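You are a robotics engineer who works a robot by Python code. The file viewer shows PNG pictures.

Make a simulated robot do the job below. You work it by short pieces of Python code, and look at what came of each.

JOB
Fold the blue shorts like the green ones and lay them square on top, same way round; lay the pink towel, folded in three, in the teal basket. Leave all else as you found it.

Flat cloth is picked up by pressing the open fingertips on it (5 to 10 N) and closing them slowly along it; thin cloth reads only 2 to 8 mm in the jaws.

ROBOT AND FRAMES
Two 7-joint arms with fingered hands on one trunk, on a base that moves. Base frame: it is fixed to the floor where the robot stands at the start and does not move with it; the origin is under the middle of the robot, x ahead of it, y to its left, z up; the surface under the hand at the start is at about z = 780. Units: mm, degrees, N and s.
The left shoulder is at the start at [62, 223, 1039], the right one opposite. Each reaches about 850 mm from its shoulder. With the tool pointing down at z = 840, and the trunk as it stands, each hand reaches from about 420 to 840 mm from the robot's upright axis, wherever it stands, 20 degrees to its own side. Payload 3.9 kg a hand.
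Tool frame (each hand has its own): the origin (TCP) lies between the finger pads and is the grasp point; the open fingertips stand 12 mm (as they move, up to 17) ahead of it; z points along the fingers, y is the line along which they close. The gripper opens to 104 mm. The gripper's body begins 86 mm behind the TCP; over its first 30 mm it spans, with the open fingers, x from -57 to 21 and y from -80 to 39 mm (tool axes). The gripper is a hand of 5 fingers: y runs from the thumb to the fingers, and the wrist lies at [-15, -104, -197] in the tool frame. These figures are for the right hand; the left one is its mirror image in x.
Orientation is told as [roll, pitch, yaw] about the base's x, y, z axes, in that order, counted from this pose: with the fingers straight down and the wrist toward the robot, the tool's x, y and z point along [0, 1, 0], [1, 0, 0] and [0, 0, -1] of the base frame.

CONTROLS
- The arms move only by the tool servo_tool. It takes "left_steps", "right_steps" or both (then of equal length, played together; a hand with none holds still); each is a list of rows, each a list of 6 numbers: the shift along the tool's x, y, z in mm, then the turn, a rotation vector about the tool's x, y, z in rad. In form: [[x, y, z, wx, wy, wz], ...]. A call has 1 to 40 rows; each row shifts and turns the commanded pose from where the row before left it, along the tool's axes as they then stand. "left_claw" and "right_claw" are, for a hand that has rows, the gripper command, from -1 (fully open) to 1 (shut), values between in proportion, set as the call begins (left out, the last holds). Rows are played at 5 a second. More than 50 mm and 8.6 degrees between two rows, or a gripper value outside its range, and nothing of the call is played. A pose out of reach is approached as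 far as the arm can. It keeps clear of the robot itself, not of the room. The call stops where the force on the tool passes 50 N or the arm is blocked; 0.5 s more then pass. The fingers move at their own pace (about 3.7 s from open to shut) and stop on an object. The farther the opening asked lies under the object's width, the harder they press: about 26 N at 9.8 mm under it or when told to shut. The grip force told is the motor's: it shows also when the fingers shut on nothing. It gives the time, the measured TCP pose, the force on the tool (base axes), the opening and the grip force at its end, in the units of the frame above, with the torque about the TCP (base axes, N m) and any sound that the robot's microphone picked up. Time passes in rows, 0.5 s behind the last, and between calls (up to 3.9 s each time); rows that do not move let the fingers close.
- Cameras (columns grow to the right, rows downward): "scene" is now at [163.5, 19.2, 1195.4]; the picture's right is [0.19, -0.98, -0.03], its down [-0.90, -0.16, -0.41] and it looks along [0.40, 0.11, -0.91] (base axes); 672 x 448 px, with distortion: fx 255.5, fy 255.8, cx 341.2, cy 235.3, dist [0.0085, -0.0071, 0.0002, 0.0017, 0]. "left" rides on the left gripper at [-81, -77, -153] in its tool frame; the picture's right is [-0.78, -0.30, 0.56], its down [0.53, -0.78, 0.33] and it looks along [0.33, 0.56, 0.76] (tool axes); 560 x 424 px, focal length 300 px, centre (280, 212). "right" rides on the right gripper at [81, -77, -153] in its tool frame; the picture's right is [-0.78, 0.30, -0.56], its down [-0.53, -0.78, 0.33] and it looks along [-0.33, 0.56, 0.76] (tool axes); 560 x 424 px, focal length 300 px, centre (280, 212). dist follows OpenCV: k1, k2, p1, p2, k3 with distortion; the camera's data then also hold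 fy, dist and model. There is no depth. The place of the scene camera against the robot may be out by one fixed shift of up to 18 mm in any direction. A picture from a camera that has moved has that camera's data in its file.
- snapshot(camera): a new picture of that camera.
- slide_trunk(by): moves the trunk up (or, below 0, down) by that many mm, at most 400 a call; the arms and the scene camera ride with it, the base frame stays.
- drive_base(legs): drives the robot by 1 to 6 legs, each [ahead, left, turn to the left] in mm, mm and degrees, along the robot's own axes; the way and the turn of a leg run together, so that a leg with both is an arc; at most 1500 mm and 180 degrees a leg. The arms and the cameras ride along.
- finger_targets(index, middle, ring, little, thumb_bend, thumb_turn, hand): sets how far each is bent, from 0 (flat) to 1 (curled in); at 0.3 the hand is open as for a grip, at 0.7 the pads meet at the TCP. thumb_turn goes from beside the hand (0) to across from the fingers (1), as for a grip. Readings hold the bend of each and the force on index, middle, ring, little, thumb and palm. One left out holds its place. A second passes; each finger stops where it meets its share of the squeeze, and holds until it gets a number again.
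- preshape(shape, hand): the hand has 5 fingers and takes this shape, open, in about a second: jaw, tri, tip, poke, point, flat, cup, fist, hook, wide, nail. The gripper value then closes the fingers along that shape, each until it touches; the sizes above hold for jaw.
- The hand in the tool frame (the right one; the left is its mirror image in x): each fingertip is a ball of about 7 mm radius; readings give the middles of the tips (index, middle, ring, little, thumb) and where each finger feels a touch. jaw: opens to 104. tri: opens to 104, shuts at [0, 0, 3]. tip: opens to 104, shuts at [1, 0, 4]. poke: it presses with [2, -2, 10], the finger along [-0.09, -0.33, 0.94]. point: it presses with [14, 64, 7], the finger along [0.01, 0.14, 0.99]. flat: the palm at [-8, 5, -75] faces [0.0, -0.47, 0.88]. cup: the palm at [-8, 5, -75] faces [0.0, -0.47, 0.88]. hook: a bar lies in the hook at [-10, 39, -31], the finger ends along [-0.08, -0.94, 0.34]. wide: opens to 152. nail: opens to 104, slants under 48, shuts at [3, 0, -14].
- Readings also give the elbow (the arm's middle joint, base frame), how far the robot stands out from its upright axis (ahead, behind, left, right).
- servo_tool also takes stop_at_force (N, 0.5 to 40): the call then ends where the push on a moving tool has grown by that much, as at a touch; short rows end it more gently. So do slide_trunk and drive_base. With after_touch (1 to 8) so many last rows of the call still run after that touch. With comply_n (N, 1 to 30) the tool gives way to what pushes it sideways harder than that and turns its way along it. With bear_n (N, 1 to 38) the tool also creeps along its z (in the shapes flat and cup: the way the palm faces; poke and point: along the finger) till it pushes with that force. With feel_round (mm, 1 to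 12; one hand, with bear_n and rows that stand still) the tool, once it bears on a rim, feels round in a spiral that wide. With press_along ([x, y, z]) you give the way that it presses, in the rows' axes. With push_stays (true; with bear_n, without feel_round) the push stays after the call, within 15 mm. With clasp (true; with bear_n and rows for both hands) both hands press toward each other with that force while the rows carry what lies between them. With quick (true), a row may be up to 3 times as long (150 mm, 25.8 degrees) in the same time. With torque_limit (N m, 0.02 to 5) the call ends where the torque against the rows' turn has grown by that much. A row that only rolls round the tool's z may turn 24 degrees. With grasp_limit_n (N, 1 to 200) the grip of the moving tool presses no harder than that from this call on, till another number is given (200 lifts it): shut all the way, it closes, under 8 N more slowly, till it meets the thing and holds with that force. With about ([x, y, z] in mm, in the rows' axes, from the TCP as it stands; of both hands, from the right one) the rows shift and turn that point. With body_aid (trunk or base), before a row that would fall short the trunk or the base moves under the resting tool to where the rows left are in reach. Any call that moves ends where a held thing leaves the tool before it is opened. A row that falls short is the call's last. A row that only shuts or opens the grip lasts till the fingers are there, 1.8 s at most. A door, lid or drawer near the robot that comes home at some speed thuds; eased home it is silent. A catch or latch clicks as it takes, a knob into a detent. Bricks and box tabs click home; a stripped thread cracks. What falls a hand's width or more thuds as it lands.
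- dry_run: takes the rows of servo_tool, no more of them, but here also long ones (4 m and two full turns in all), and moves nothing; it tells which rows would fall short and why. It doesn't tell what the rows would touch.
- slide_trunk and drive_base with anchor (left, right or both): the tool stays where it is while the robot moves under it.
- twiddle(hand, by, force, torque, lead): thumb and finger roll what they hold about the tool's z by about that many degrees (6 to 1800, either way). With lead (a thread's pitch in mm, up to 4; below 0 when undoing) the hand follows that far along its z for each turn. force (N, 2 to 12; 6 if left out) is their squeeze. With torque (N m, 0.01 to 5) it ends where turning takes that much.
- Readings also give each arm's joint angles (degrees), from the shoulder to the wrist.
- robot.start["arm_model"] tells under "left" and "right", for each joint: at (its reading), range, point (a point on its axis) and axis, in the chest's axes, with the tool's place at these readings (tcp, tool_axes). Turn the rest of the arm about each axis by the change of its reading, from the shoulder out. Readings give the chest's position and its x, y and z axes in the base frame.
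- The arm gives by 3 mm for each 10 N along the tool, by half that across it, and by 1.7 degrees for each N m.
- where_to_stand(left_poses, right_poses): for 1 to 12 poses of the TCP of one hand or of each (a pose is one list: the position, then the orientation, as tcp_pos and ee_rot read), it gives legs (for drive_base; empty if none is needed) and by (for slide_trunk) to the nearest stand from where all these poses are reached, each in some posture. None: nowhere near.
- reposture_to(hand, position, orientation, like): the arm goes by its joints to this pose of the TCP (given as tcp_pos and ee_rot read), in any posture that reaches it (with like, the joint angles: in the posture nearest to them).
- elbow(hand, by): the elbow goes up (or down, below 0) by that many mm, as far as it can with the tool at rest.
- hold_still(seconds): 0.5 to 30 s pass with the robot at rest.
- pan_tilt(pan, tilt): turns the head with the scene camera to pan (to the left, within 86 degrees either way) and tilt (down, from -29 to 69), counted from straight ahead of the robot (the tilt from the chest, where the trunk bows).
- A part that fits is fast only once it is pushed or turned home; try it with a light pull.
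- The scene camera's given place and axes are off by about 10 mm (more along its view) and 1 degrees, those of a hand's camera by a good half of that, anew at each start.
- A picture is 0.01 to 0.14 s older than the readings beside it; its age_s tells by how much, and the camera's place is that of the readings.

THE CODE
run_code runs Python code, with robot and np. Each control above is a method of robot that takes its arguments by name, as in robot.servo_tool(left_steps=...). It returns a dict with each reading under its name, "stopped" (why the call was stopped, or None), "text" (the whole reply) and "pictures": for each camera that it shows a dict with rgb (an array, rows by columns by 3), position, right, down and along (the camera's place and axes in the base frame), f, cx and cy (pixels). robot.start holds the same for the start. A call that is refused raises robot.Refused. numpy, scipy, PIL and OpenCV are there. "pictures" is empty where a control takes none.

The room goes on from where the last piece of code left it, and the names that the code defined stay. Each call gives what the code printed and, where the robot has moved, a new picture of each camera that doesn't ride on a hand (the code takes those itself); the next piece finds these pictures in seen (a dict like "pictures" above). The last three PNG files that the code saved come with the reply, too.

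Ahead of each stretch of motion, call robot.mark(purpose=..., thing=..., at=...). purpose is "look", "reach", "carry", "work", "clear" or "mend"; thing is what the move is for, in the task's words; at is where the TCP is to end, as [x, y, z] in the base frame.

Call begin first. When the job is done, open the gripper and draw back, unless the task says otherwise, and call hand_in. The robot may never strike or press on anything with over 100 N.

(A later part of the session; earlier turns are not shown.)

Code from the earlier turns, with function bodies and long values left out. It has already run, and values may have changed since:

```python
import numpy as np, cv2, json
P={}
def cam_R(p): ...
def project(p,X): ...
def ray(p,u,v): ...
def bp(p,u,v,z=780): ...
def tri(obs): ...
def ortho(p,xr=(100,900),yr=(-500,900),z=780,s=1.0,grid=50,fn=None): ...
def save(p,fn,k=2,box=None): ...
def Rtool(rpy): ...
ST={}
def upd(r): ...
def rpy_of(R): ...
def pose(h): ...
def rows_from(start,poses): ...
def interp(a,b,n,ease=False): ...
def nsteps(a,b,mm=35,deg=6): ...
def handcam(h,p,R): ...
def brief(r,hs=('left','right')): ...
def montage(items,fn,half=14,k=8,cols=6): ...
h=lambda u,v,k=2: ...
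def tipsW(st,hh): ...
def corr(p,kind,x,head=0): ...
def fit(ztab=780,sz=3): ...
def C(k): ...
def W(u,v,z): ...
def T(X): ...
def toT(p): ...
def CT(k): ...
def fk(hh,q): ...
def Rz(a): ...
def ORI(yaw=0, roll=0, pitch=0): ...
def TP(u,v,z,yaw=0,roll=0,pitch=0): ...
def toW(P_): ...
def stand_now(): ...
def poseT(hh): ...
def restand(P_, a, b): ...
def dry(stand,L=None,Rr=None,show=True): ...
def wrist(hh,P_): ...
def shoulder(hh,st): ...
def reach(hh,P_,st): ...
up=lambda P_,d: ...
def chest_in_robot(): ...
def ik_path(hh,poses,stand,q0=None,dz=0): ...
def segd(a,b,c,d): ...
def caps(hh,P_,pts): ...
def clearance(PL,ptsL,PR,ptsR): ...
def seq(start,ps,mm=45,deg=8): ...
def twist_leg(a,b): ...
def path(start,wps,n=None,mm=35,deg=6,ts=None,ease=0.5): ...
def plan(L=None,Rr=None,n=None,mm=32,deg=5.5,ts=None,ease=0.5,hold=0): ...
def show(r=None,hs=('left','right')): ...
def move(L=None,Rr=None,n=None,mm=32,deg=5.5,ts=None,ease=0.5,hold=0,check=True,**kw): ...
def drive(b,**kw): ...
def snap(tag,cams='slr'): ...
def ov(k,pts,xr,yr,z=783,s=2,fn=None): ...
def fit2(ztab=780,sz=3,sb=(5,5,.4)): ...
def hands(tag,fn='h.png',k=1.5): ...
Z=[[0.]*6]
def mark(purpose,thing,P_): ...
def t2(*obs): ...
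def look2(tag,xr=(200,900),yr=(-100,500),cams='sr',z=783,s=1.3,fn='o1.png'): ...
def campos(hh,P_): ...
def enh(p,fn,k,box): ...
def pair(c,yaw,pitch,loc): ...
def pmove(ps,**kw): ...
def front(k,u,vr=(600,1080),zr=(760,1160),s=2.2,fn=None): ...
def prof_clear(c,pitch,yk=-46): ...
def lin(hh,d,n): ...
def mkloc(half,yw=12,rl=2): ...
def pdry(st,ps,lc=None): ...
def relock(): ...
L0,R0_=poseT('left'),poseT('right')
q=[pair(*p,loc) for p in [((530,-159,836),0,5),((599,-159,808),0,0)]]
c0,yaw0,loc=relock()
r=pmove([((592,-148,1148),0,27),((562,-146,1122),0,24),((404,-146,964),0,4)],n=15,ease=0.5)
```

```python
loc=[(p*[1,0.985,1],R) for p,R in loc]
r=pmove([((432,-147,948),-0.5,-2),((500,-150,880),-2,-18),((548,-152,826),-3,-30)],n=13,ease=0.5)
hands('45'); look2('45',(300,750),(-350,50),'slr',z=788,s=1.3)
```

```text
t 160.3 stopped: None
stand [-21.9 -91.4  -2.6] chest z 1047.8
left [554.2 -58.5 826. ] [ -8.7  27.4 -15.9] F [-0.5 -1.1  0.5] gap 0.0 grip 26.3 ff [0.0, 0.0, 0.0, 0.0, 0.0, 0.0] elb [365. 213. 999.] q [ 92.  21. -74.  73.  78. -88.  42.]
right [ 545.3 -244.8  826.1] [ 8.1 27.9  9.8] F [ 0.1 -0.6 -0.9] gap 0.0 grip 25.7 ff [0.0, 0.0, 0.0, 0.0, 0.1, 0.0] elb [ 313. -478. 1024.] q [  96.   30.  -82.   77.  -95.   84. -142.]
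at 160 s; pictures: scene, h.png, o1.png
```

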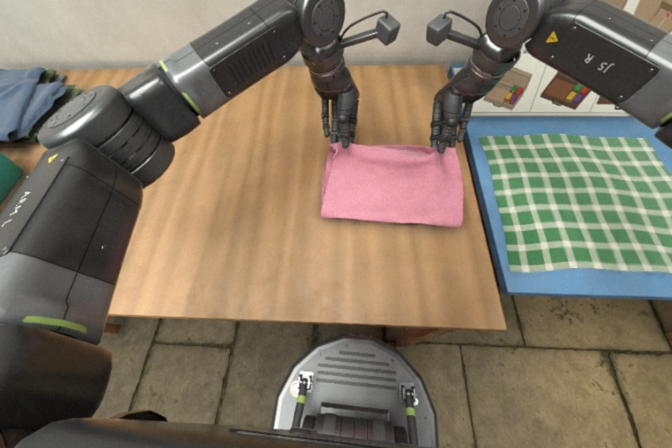

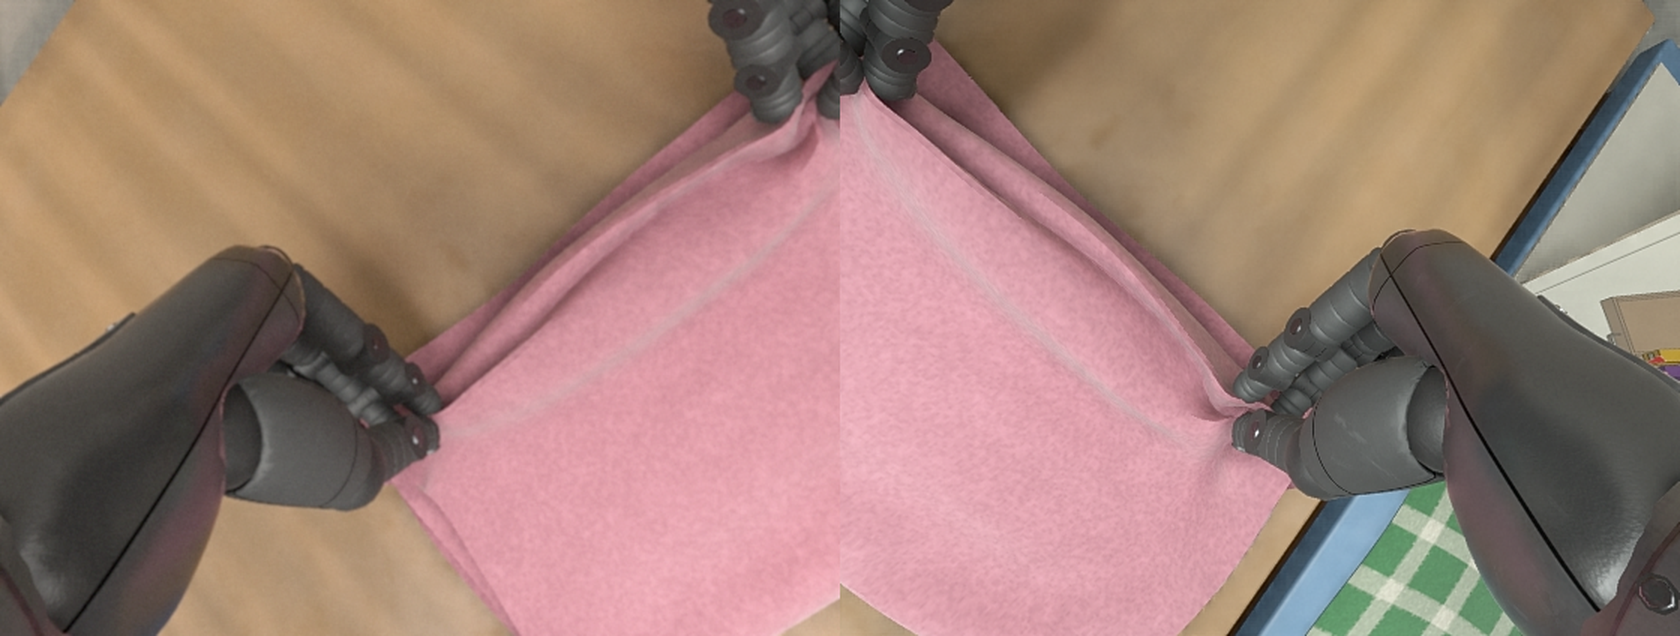

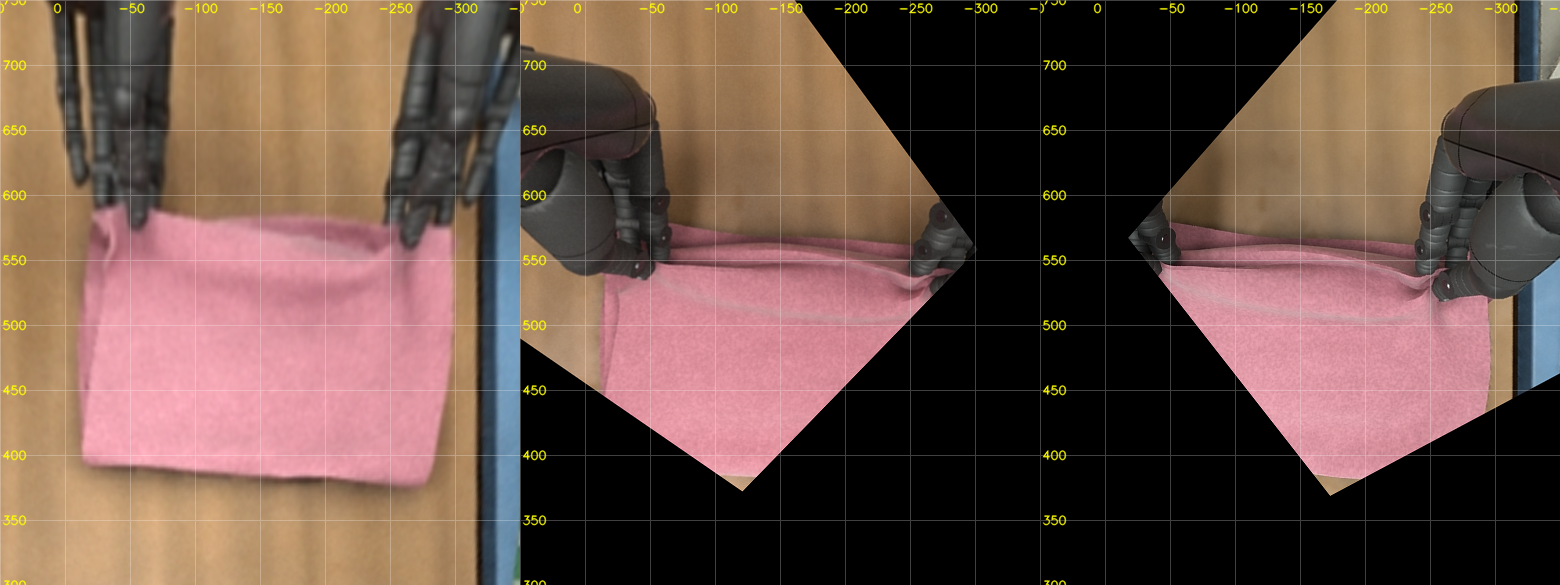

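```python
r=pmove([((561,-152,806),-3.5,-37)],n=4)
if r and not r['stopped']:
    q=[pair(*p,loc) for p in [((566,-152,811),-3.5,-36),((588,-153,832),-3.5,-25),((560,-152,868),-3.5,-5)]]
    st=plan([a[0] for a in q],[a[1] for a in q],n=14,ts=[0,0.25,0.55,1],ease=0.2)
    t=robot.dry_run(**st)['text']; print(t[:60])
    if 'fall short' not in t:
        mark('clear','pink towel',q[-1][0])
        r=upd(robot.servo_tool(**{k:Z*2+v for k,v in st.items()},left_claw=-0.15,right_claw=-0.15)); show(r)
hands('46'); look2('46',(300,750),(-350,50),'slr',z=790,s=1.3)
```

```text
t 161.6 stopped: None
stand [-21.9 -91.4  -2.6] chest z 1047.8
left [565.8 -58.8 806.6] [-10.4  34.4 -17.1] F [-0.5 -0.7  1.3] gap 0.0 grip 26.0 ff [0.1, 0.0, 0.0, 0.0, 0.0, 0.0] elb [371. 181. 995.] q [ 91.  15. -74.  59.  81. -90.  34.]
right [ 554.3 -245.1  806.9] [10.  34.4  9.7] F [ 0.4 -0.7 -0.5] gap 0.0 grip 25.9 ff [0.0, 0.0, 0.0, 0.0, 0.0, 0.0] elb [ 326. -453. 1015.] q [  95.   26.  -82.   65.  -91.   86. -148.]
every row is in reach
left fingertips at the last pose, as n
t 166.8 stopped: None
stand [-21.9 -91.4  -2.6] chest z 1046.4
left [566.2 -58.4 867.7] [ -2.9   3.4 -14.6] F [-0.6 -0.1 -0.1] gap 60.3 grip 0.0 ff [0.1, 0.0, 0.0, 0.0, 0.0, 0.1] elb [ 352.  258. 1014.] q [ 94.  29. -76.  96.  60. -79.  55.]
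right [ 554.9 -246.   867.6] [3.2 3.5 7.6] F [-0.3 -0.3 -0.3] gap 60.4 grip 0.0 ff [0.1, 0.0, 0.0, 0.0, 0.0, 0.0] elb [ 283. -524. 1040.] q [ 100.   40.  -84.  100. -114.   72. -127.]
at 167 s; pictures: scene, h.png, o1.png
```

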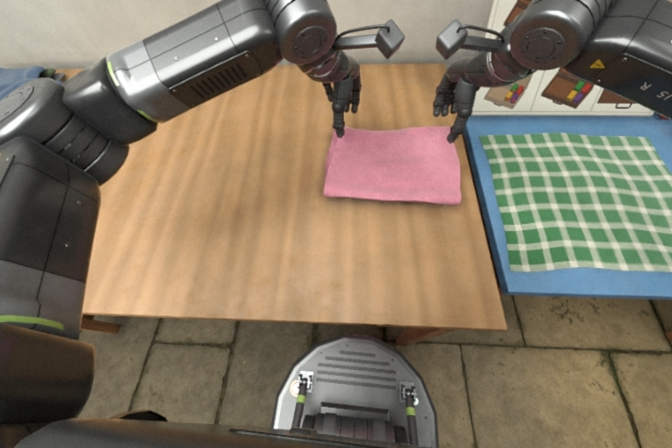

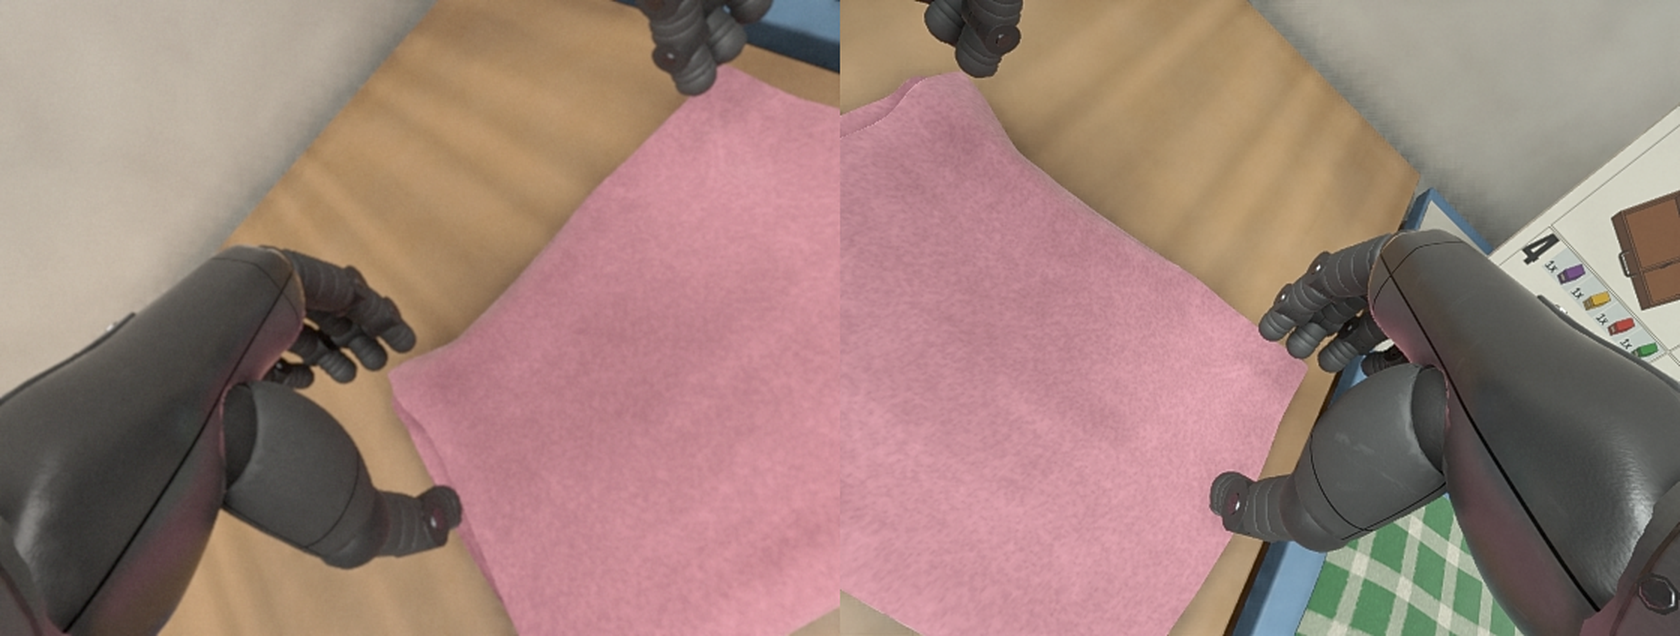

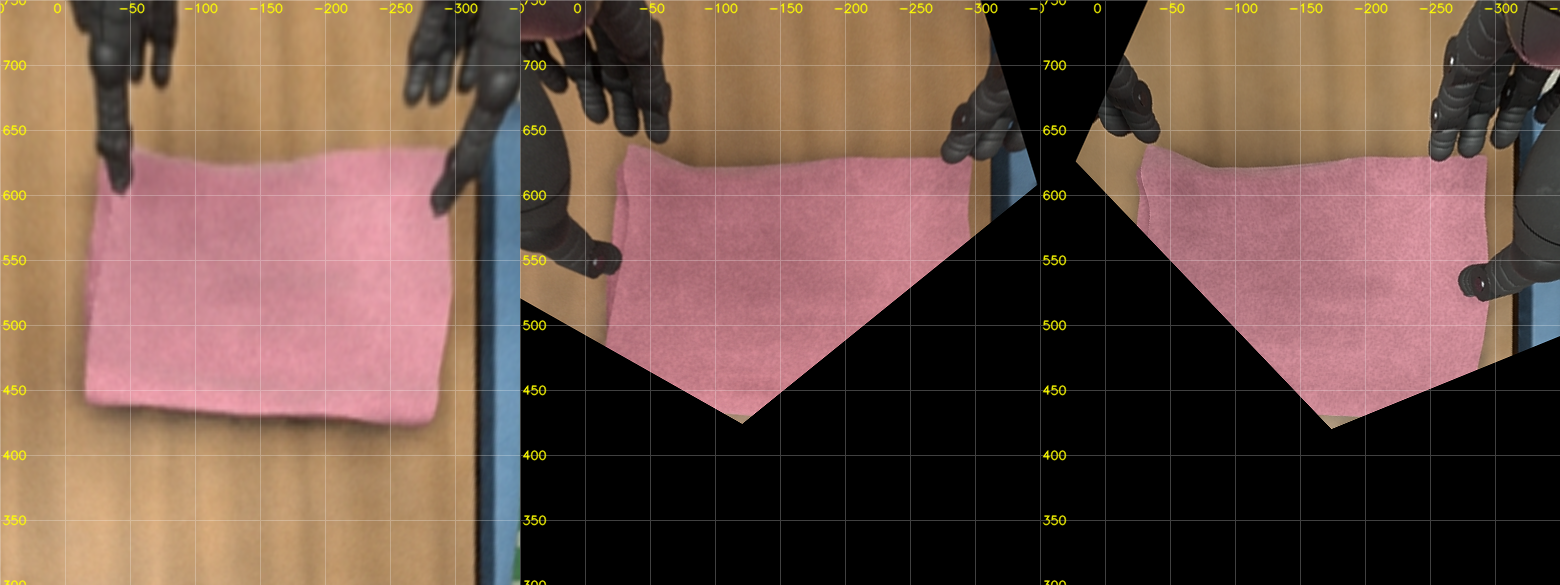

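```python
loc=mkloc(95,12)
mark('reach','pink towel, folded',(562,-63,800))
r=pmove([((559,-158,814),-2.5,0)],n=4)
if r and not r['stopped']:
    mark('work','pink towel, pinch all three layers',(562,-63,800))
    r=upd(robot.servo_tool(left_steps=Z*7,right_steps=Z*7,bear_n=8)); show(r)
    snap('47')
    r=upd(robot.servo_tool(left_steps=Z*13,right_steps=Z*13,left_claw=1,right_claw=1,bear_n=8)); show(r)
    print(ST['left_fingertips'],ST['right_fingertips'])
hands('48'); look2('48',(300,750),(-350,50),'slr',z=790,s=1.3)
```

```text
t 168.7 stopped: None
stand [-21.9 -91.4  -2.6] chest z 1046.1
left [563.3 -63.3 813.1] [ -2.3  -1.5 -14.7] F [-0.5 -0.1  0.4] gap 60.3 grip 0.1 ff [0.0, 0.0, 0.1, 0.0, 0.0, 0.0] elb [344. 266. 984.] q [ 89.  30. -80. 100.  49. -73.  61.]
right [ 555.1 -253.3  814.2] [ 1.8 -1.5  9.4] F [-0.3 -0.1 -0.1] gap 60.4 grip 0.0 ff [0.0, 0.0, 0.0, 0.0, 0.0, 0.0] elb [ 270. -537. 1012.] q [  94.   43.  -87.  104. -125.   64. -124.]
t 170.6 stopped: None
stand [-21.9 -91.4  -2.6] chest z 1046.2
left [563.4 -64.5 801.9] [ -2.3  -1.6 -14.8] F [-0.7 -0.5  3.5] gap 60.1 grip 0.0 ff [0.0, 0.0, 0.1, 0.1, 0.1, 0.0] elb [343. 265. 978.] q [ 88.  30. -81. 100.  48. -72.  61.]
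right [ 555.5 -252.9  800.3] [ 1.8 -1.6  9.4] F [-0.9 -1.   6.8] gap 60.2 grip 0.0 ff [0.0, 0.0, 0.1, 0.1, 0.1, 0.0] elb [ 270. -535. 1005.] q [  92.   43.  -87.  103. -127.   63. -124.]
t 176.2 stopped: None
stand [-21.9 -91.4  -2.6] chest z 1046.2
left [563.  -65.7 800.9] [ -2.4  -1.6 -14.9] F [-1.7 -2.2  7.7] gap 0.0 grip 26.3 ff [0.1, 0.0, 0.0, 0.0, 0.0, 0.1] elb [343. 264. 976.] q [ 87.  30. -81.  99.  48. -71.  61.]
right [ 555.9 -251.9  802.6] [ 1.8 -1.8  9.5] F [-0.4 -0.1  8.3] gap 0.0 grip 26.3 ff [0.1, 0.1, 0.1, 0.0, 0.0, 0.0] elb [ 271. -535. 1005.] q [  92.   43.  -87.  103. -127.   63. -124.]
[[-5.3, 0.3, 4.3], [12.2, 2.1, 5.2], [27.5, 1.2, 0.1], [43.4, 2.2, -12.3], [1.0, -20.1, 4.3]] [[6.9, 4.5, 5.8], [-10.2, 3.5, 6.7], [-27.7, 0.9, 1.5], [-42.0, 0.4, -11.9], [1.9, -18.0, 3.7]]
at 176 s; pictures: scene, h.png, o1.png
```

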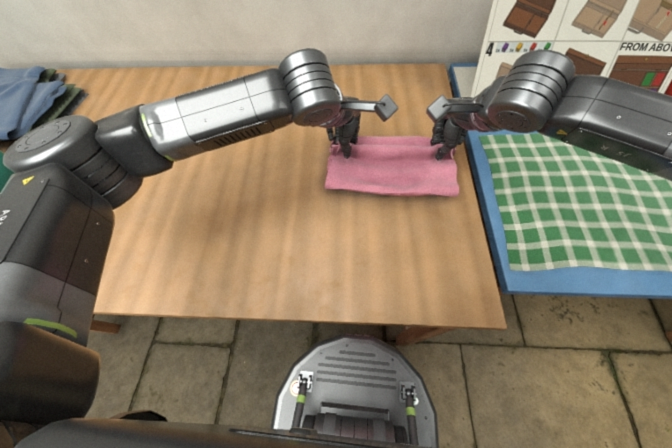

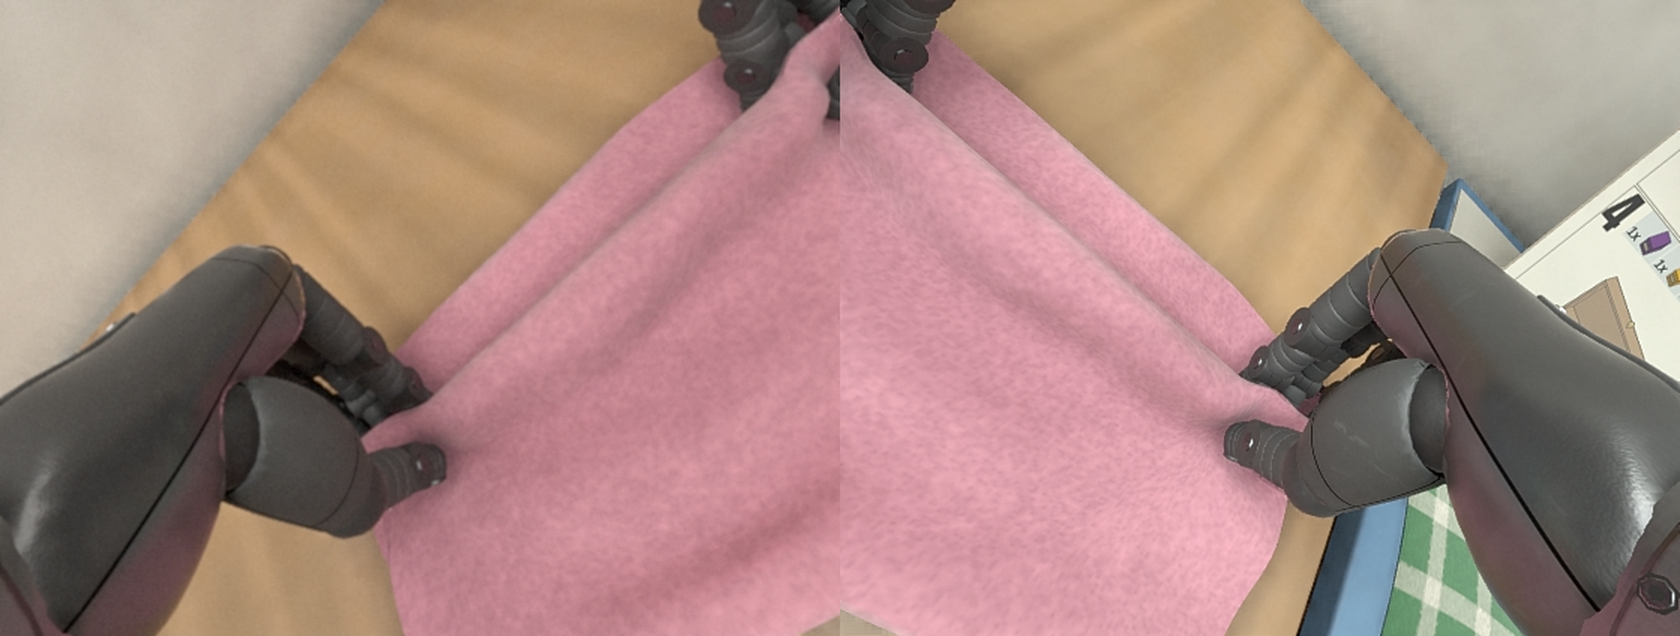

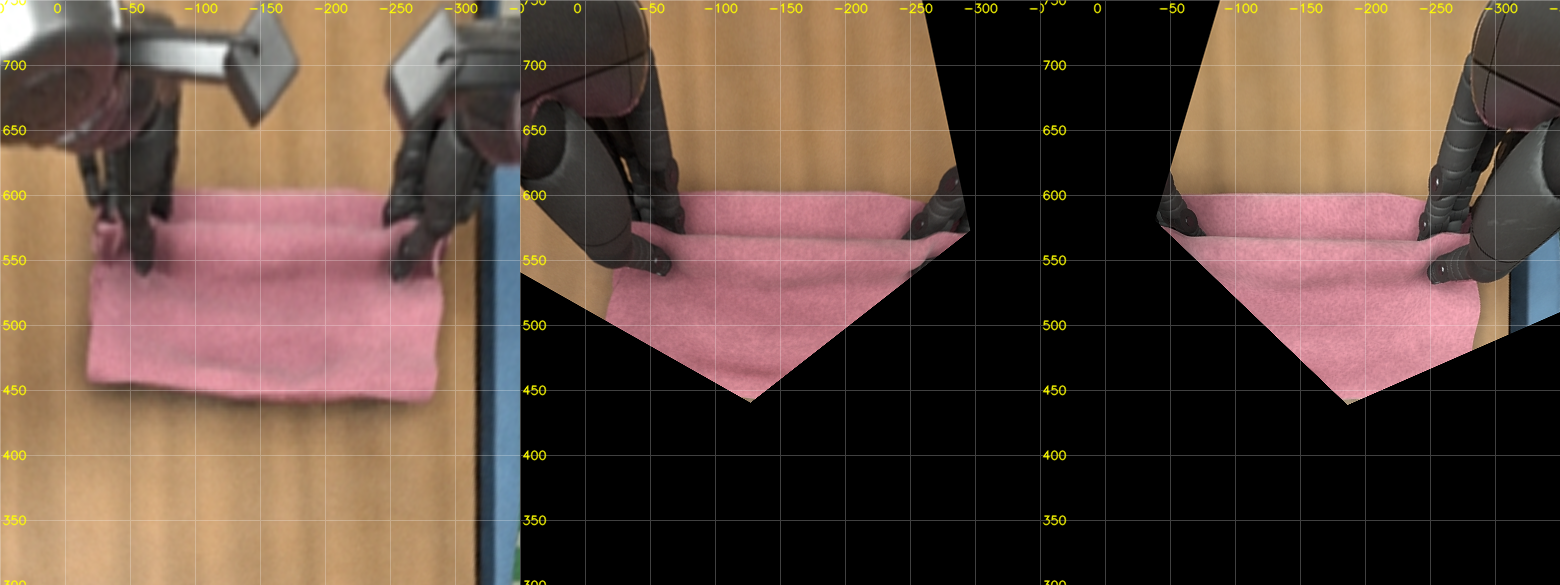

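```python
c0,yaw0,loc=relock(); print(c0,yaw0)
now=stand_now(); SG=(-110,795,0)
cN=restand((np.array([372,840,1010.]),np.eye(3)),SG,now)[0]; yN=yaw0+1.8+now[2]-SG[2]; print(cN,yN)
mark('carry','pink towel to the teal basket',(372,935,1010))
r=pmove([((552,-156,860),yaw0,0),((525,-140,935),yaw0,2)],n=8,ease=0.4)
hands('49'); save(P['s49'],'z.png',5,(290,80,510,250))
```

```text
[ 559.45730988 -158.80607963  801.75      ] -2.166332002334732
[ 461.60509822  -68.31453495 1010.        ] -2.966332002334732
t 178.4 stopped: None
stand [-21.9 -91.4  -2.6] chest z 1047.5
left [529.6 -45.6 930.3] [ -1.7  -3.4 -14.7] F [-0.5 -1.4 -0.1] gap 0.0 grip 25.9 ff [0.0, 0.1, 0.0, 0.0, 0.0, 0.0] elb [ 339.  285. 1038.] q [ 99.  34. -73. 109.  59. -84.  60.]
right [ 521.6 -233.3  930.1] [ 1.6 -3.2  9.6] F [ 0.4  1.  -0.6] gap 0.0 grip 25.8 ff [0.0, 0.0, 0.1, 0.1, 0.1, 0.1] elb [ 271. -535. 1064.] q [ 105.   43.  -80.  111. -115.   77. -122.]
at 178 s; pictures: scene, h.png, z.png
```

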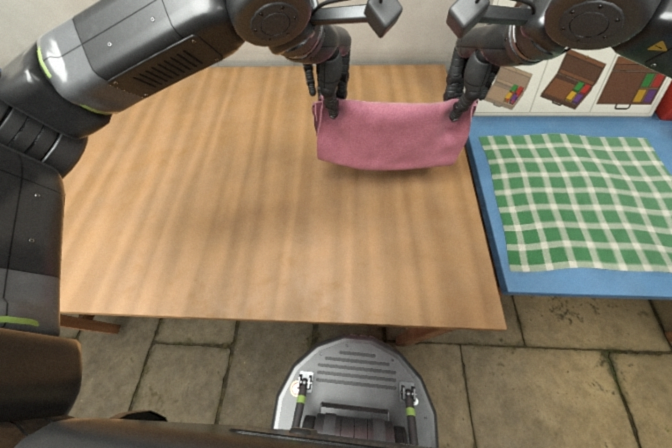

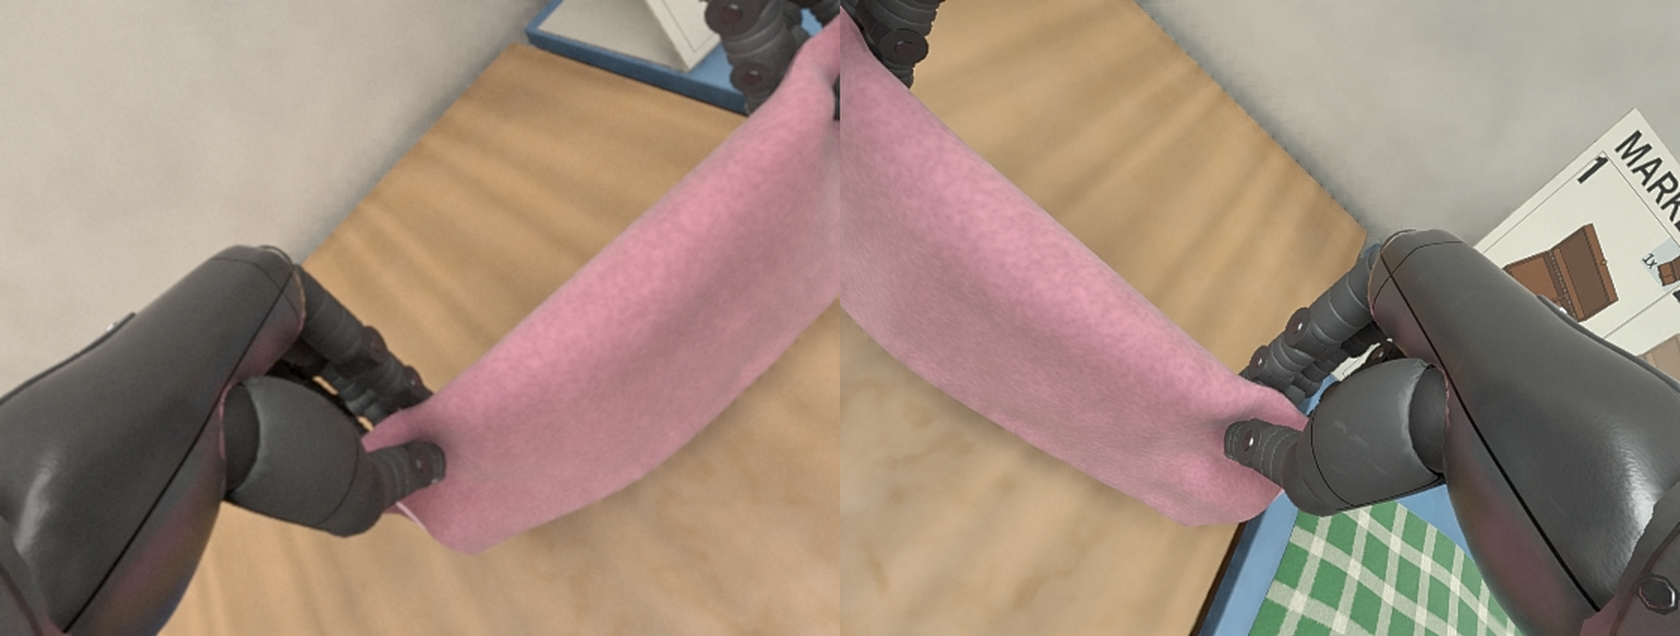

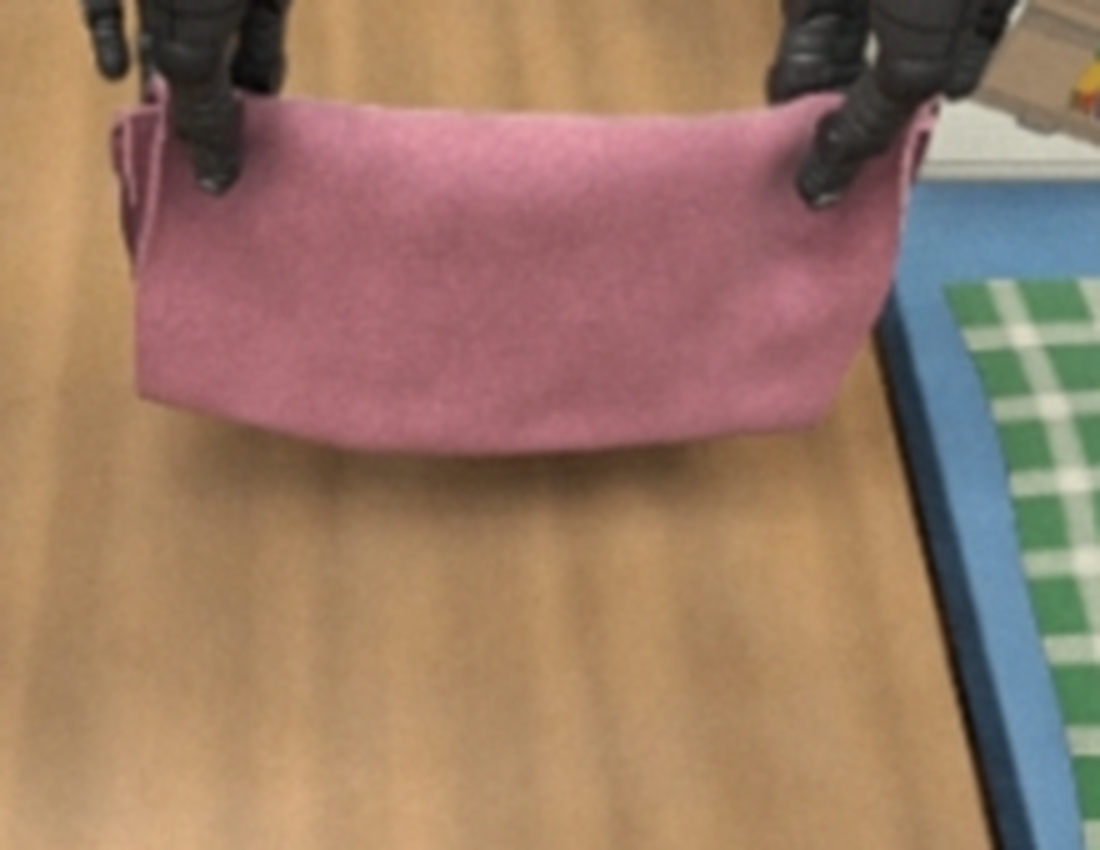

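```python
SG=(-125,795,0); now=stand_now()
cN=restand((np.array([352,840,1015.]),np.eye(3)),SG,now)[0]; yF=yaw0+1.8; yN=yF+now[2]-SG[2]
pdry(SG,[((352,840,1015),yF,0),((345,840,902),yF,-10),((432,840,848),yF,-5),((415,840,825),yF,20),((408,840,805),yF,0),((432,840,805),yF,0),((425,840,930),yF,0)])
r=pmove([(tuple(cN),yN,2)],n=7,ease=0.6)
if r and not r['stopped']:
    snap('50','s'); drive(SG)
hands('51'); look2('51',(200,650),(620,1060),'slr',z=864,s=1.2)
```

```text
(-125, 795, 0) every row is in reach
[[358, 351, 412, 325, 373, 397, 397], [377, 370, 428, 347, 391, 414, 414]]
t 181.9 stopped: None
stand [-21.9 -91.4  -2.6] chest z 1046.7
left [ 460.7   24.7 1015. ] [ -1.8  -3.6 -15.7] F [-0.2 -0.7 -0.3] gap 0.0 grip 26.2 ff [0.0, 0.0, 0.0, 0.0, 0.0, 0.0] elb [ 296.  344. 1076.] q [107.  46. -63. 120.  75. -93.  58.]
right [ 451.6 -160.8 1014.5] [ 1.1 -3.7  8.9] F [ 0.3  0.  -0.4] gap 0.0 grip 26.0 ff [0.0, 0.0, 0.0, 0.1, 0.0, 0.0] elb [ 297. -486. 1122.] q [ 116.   32.  -75.  116. -107.   92. -109.]
t 187.1 stopped: None
stand [-125.4  790.9    0.4] chest z 1046.7
left [ 350.6  933.2 1015.1] [ -1.9  -3.7 -12.7] F [-0.5 -0.2 -0.2] gap 0.0 grip 26.2 ff [0.1, 0.0, 0.0, 0.0, 0.0, 0.0] elb [ 170. 1243. 1076.] q [107.  47. -63. 120.  75. -93.  58.]
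right [ 351.3  747.6 1014.6] [ 1.1 -3.8 11.9] F [-0.   0.2 -0.6] gap 0.0 grip 26.2 ff [0.0, 0.0, 0.0, 0.1, 0.0, 0.1] elb [ 215.  414. 1122.] q [ 116.   32.  -75.  116. -107.   92. -108.]
at 187 s; pictures: scene, h.png, o1.png
```

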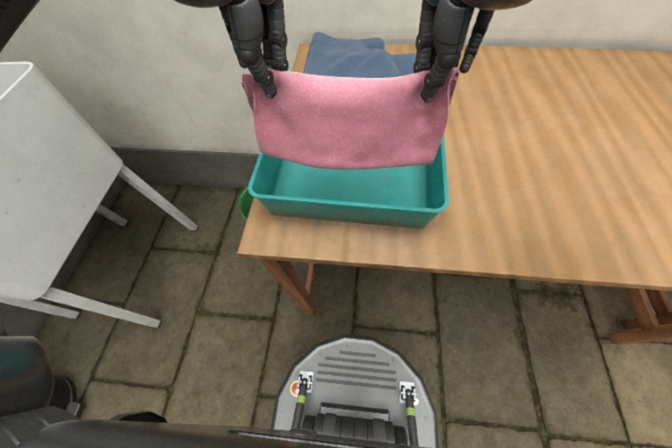

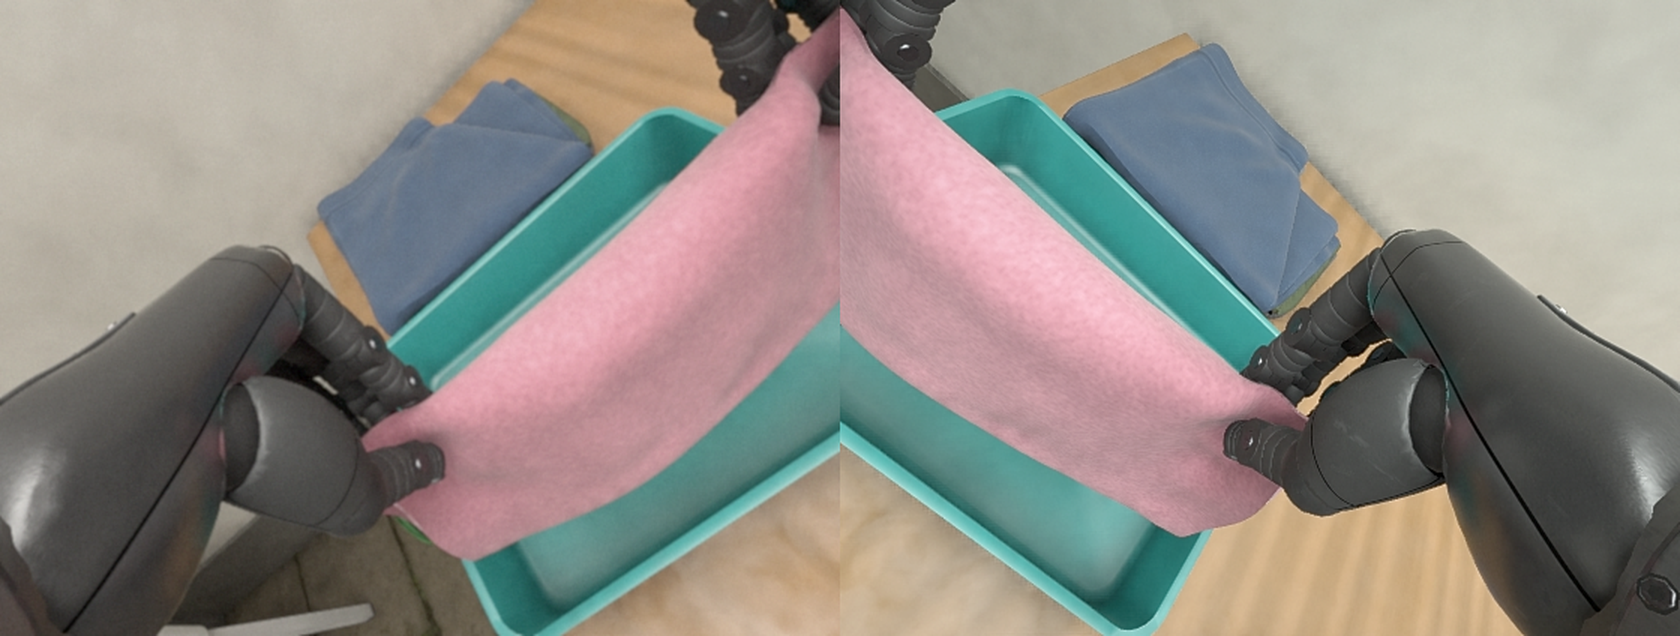

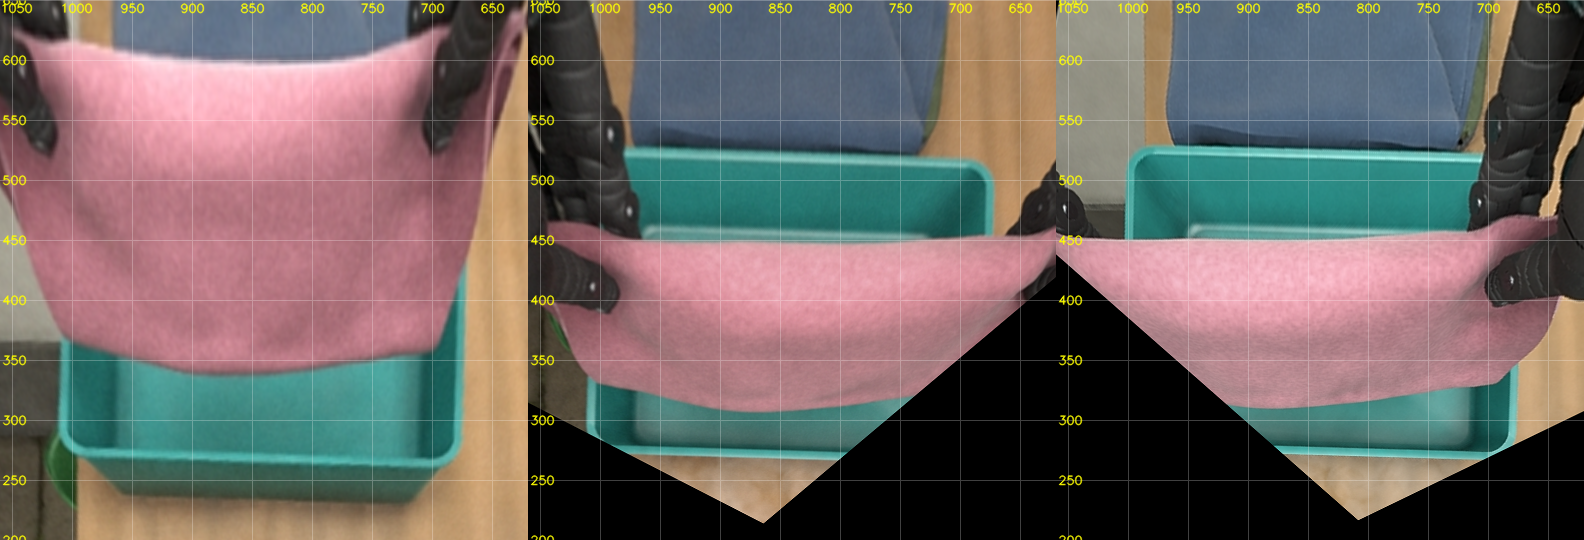

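```python
mark('carry','pink towel into the teal basket',(410,928,805))
r=pmove([((368,836,955),yF,-2),((380,835,903),yF,-6),((436,835,852),yF,-2)],n=11,ease=0.5)
hands('52'); look2('52',(200,650),(620,1060),'slr',z=792,s=1.2)
```

```text
t 189.8 stopped: None
stand [-125.5  791.     0.4] chest z 1047.0
left [436.4 928.1 852. ] [ -2.8   0.6 -13.3] F [-0.6 -1.2 -0.3] gap 0.0 grip 26.2 ff [0.1, 0.0, 0.1, 0.0, 0.0, 0.1] elb [ 183. 1229.  997.] q [ 89.  43. -74. 107.  59. -75.  51.]
right [435.3 741.4 851.1] [ 2.4  0.3 11.4] F [ 0.   0.7 -0.5] gap 0.0 grip 25.9 ff [0.0, 0.1, 0.0, 0.1, 0.0, 0.0] elb [ 227.  416. 1030.] q [  98.   32.  -85.  104. -123.   75. -115.]
at 190 s; pictures: scene, h.png, o1.png
```

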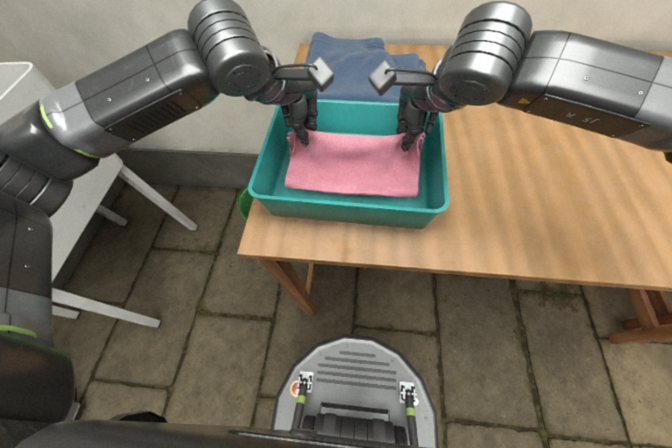

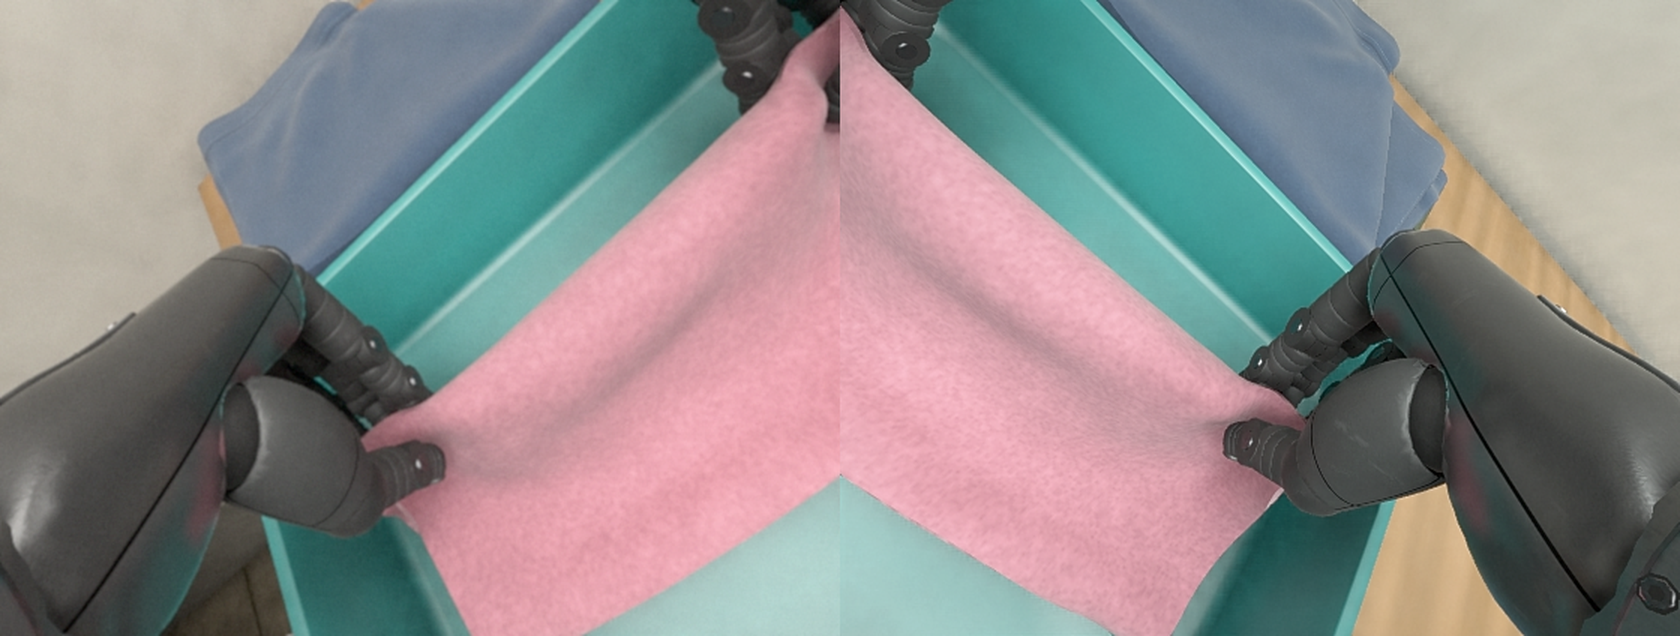

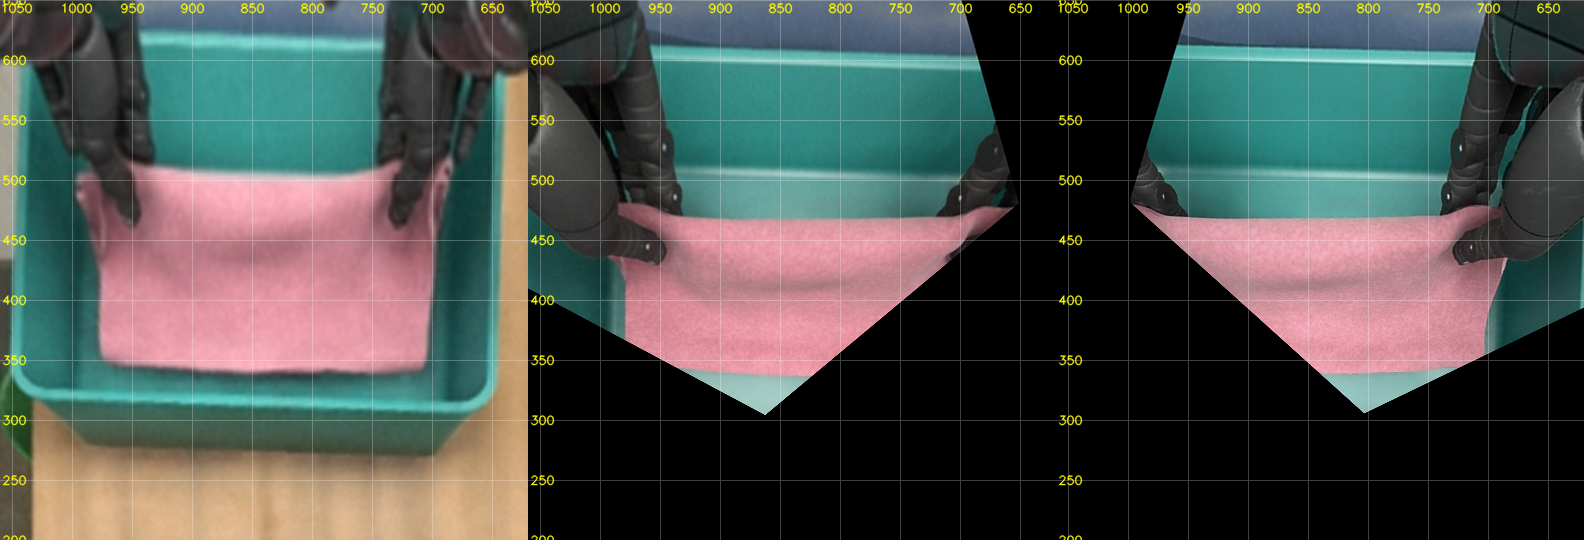

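```python
hands('53')
print(stand_now(), yF)
print({k:(v if not isinstance(v,(dict,np.ndarray)) else '...') for k,v in ST.items() if k!='text'})
```

```text
(np.float64(-125.50600935438811), np.float64(791.0074093306181), 0.39999999999999947) -0.36633200233473207
{'stopped': None, 'time': 189.8, 'left_tcp_pos': [562.8, 857.4, 852.0], 'left_ee_rot': [-2.8, 0.6, -21.4], 'left_force': [-0.8, -1.1, -0.3], 'left_torque': [0.07, -0.12, 0.04], 'left_finger_gap': 0.0, 'left_grasp_force': 26.2, 'left_shape': 'jaw', 'left_bend': [0.7, 0.71, 0.71, 0.72, 0.62, 1.0], 'left_finger forces': [0.1, 0.0, 0.1, 0.0, 0.0, 0.1], 'left_fingertips': [[-6.3, 2.1, 4.2], [13.0, 2.6, 5.0], [27.5, 1.2, 0.1], [43.4, 2.2, -12.3], [0.9, -19.8, 4.0]], 'left_joint angles': [89.2, 43.2, -73.6, 107.2, 58.8, -74.6, 50.7], 'left_elbow': [354.0, 1191.0, 997.0], 'right_tcp_pos': [535.4, 672.7, 851.1], 'right_ee_rot': [2.4, 0.3, 3.3], 'right_force': [0.1, 0.7, -0.5], 'right_torque': [-0.02, -0.03, 0.03], 'right_finger_gap': 0.0, 'right_grasp_force': 25.9, 'right_shape': 'jaw', 'right_bend': [0.68, 0.7, 0.71, 0.72, 0.64, 1.0], 'right_finger forces': [0.0, 0.1, 0.0, 0.1, 0.0, 0.0], 'right_fingertips': [[6.9, 4.5, 4.5], [-10.2, 2.0, 6.4], [-27.7, 0.9, 1.5], [-42.0, 0.4, -11.9], [2.3, -16.3, 3.3]], 'right_joint angles': [98.0, 32.0, -85.3, 104.5, -123.0, 74.7, -114.7], 'right_elbow': [283.0, 380.0, 1030.0], 'trunk travel left (down, up)': [-166.0, 226.0], 'robot x, y, heading': [-12.8, 800.8, -7.7], 'stands out': [610.0, 430.0, 510.0, 440.0], 'chest position': [13.0, 800.3, 1047.0], 'chest axes': [[0.974, -0.1333, -0.183], [0.1355, 0.9908, -0.0004], [0.1814, -0.0244, 0.9831]], 'head pan, tilt': [5.0, 52.0], "left joints allow a turn about the tool's z of": [180.0, -150.0], "right joints allow a turn about the tool's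 z of": [160.0, -40.0], 'left_mean force': [-2.26, -1.42, 8.0], 'right_mean force': [0.08, 0.56, 8.38]}
at 190 s; pictures: h.png
```

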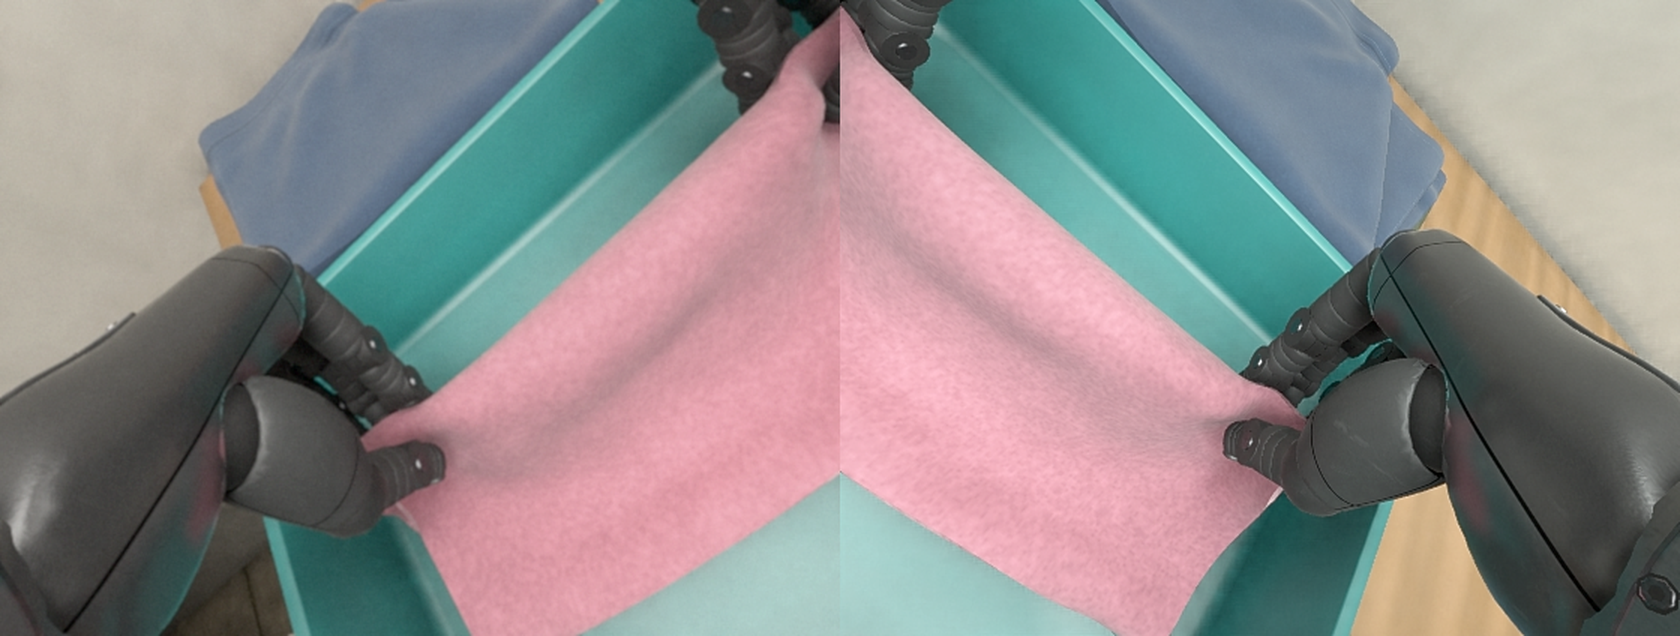

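```python
save(P['s53'],'a.png',2.4)
print([ (p.round(1), rpy_of(R).round(1)) for p,R in loc])
for ps in ([((415,835,825),yF,20),((408,835,808),yF,0)],):
    for p in ps:
        print([(a[0].round(1),rpy_of(a[1]).round(1)) for a in pair(*p,loc)])
```

```text
[(array([-0. , 93.1, -0. ]), array([ -2.4,  -1.6, -12.7])), (array([  0. , -93.1,   0. ]), array([ 1.8, -1.8, 11.7]))]
[(array([415.6, 928.1, 825. ]), array([  2.2, -21.1, -14. ])), (array([414.4, 741.9, 825. ]), array([ -2.5, -21.4,  12.2]))]
[(array([408.6, 928.1, 808. ]), array([ -2.4,  -1.6, -13.1])), (array([407.4, 741.9, 808. ]), array([ 1.8, -1.8, 11.3]))]
at 190 s; pictures: a.png
```

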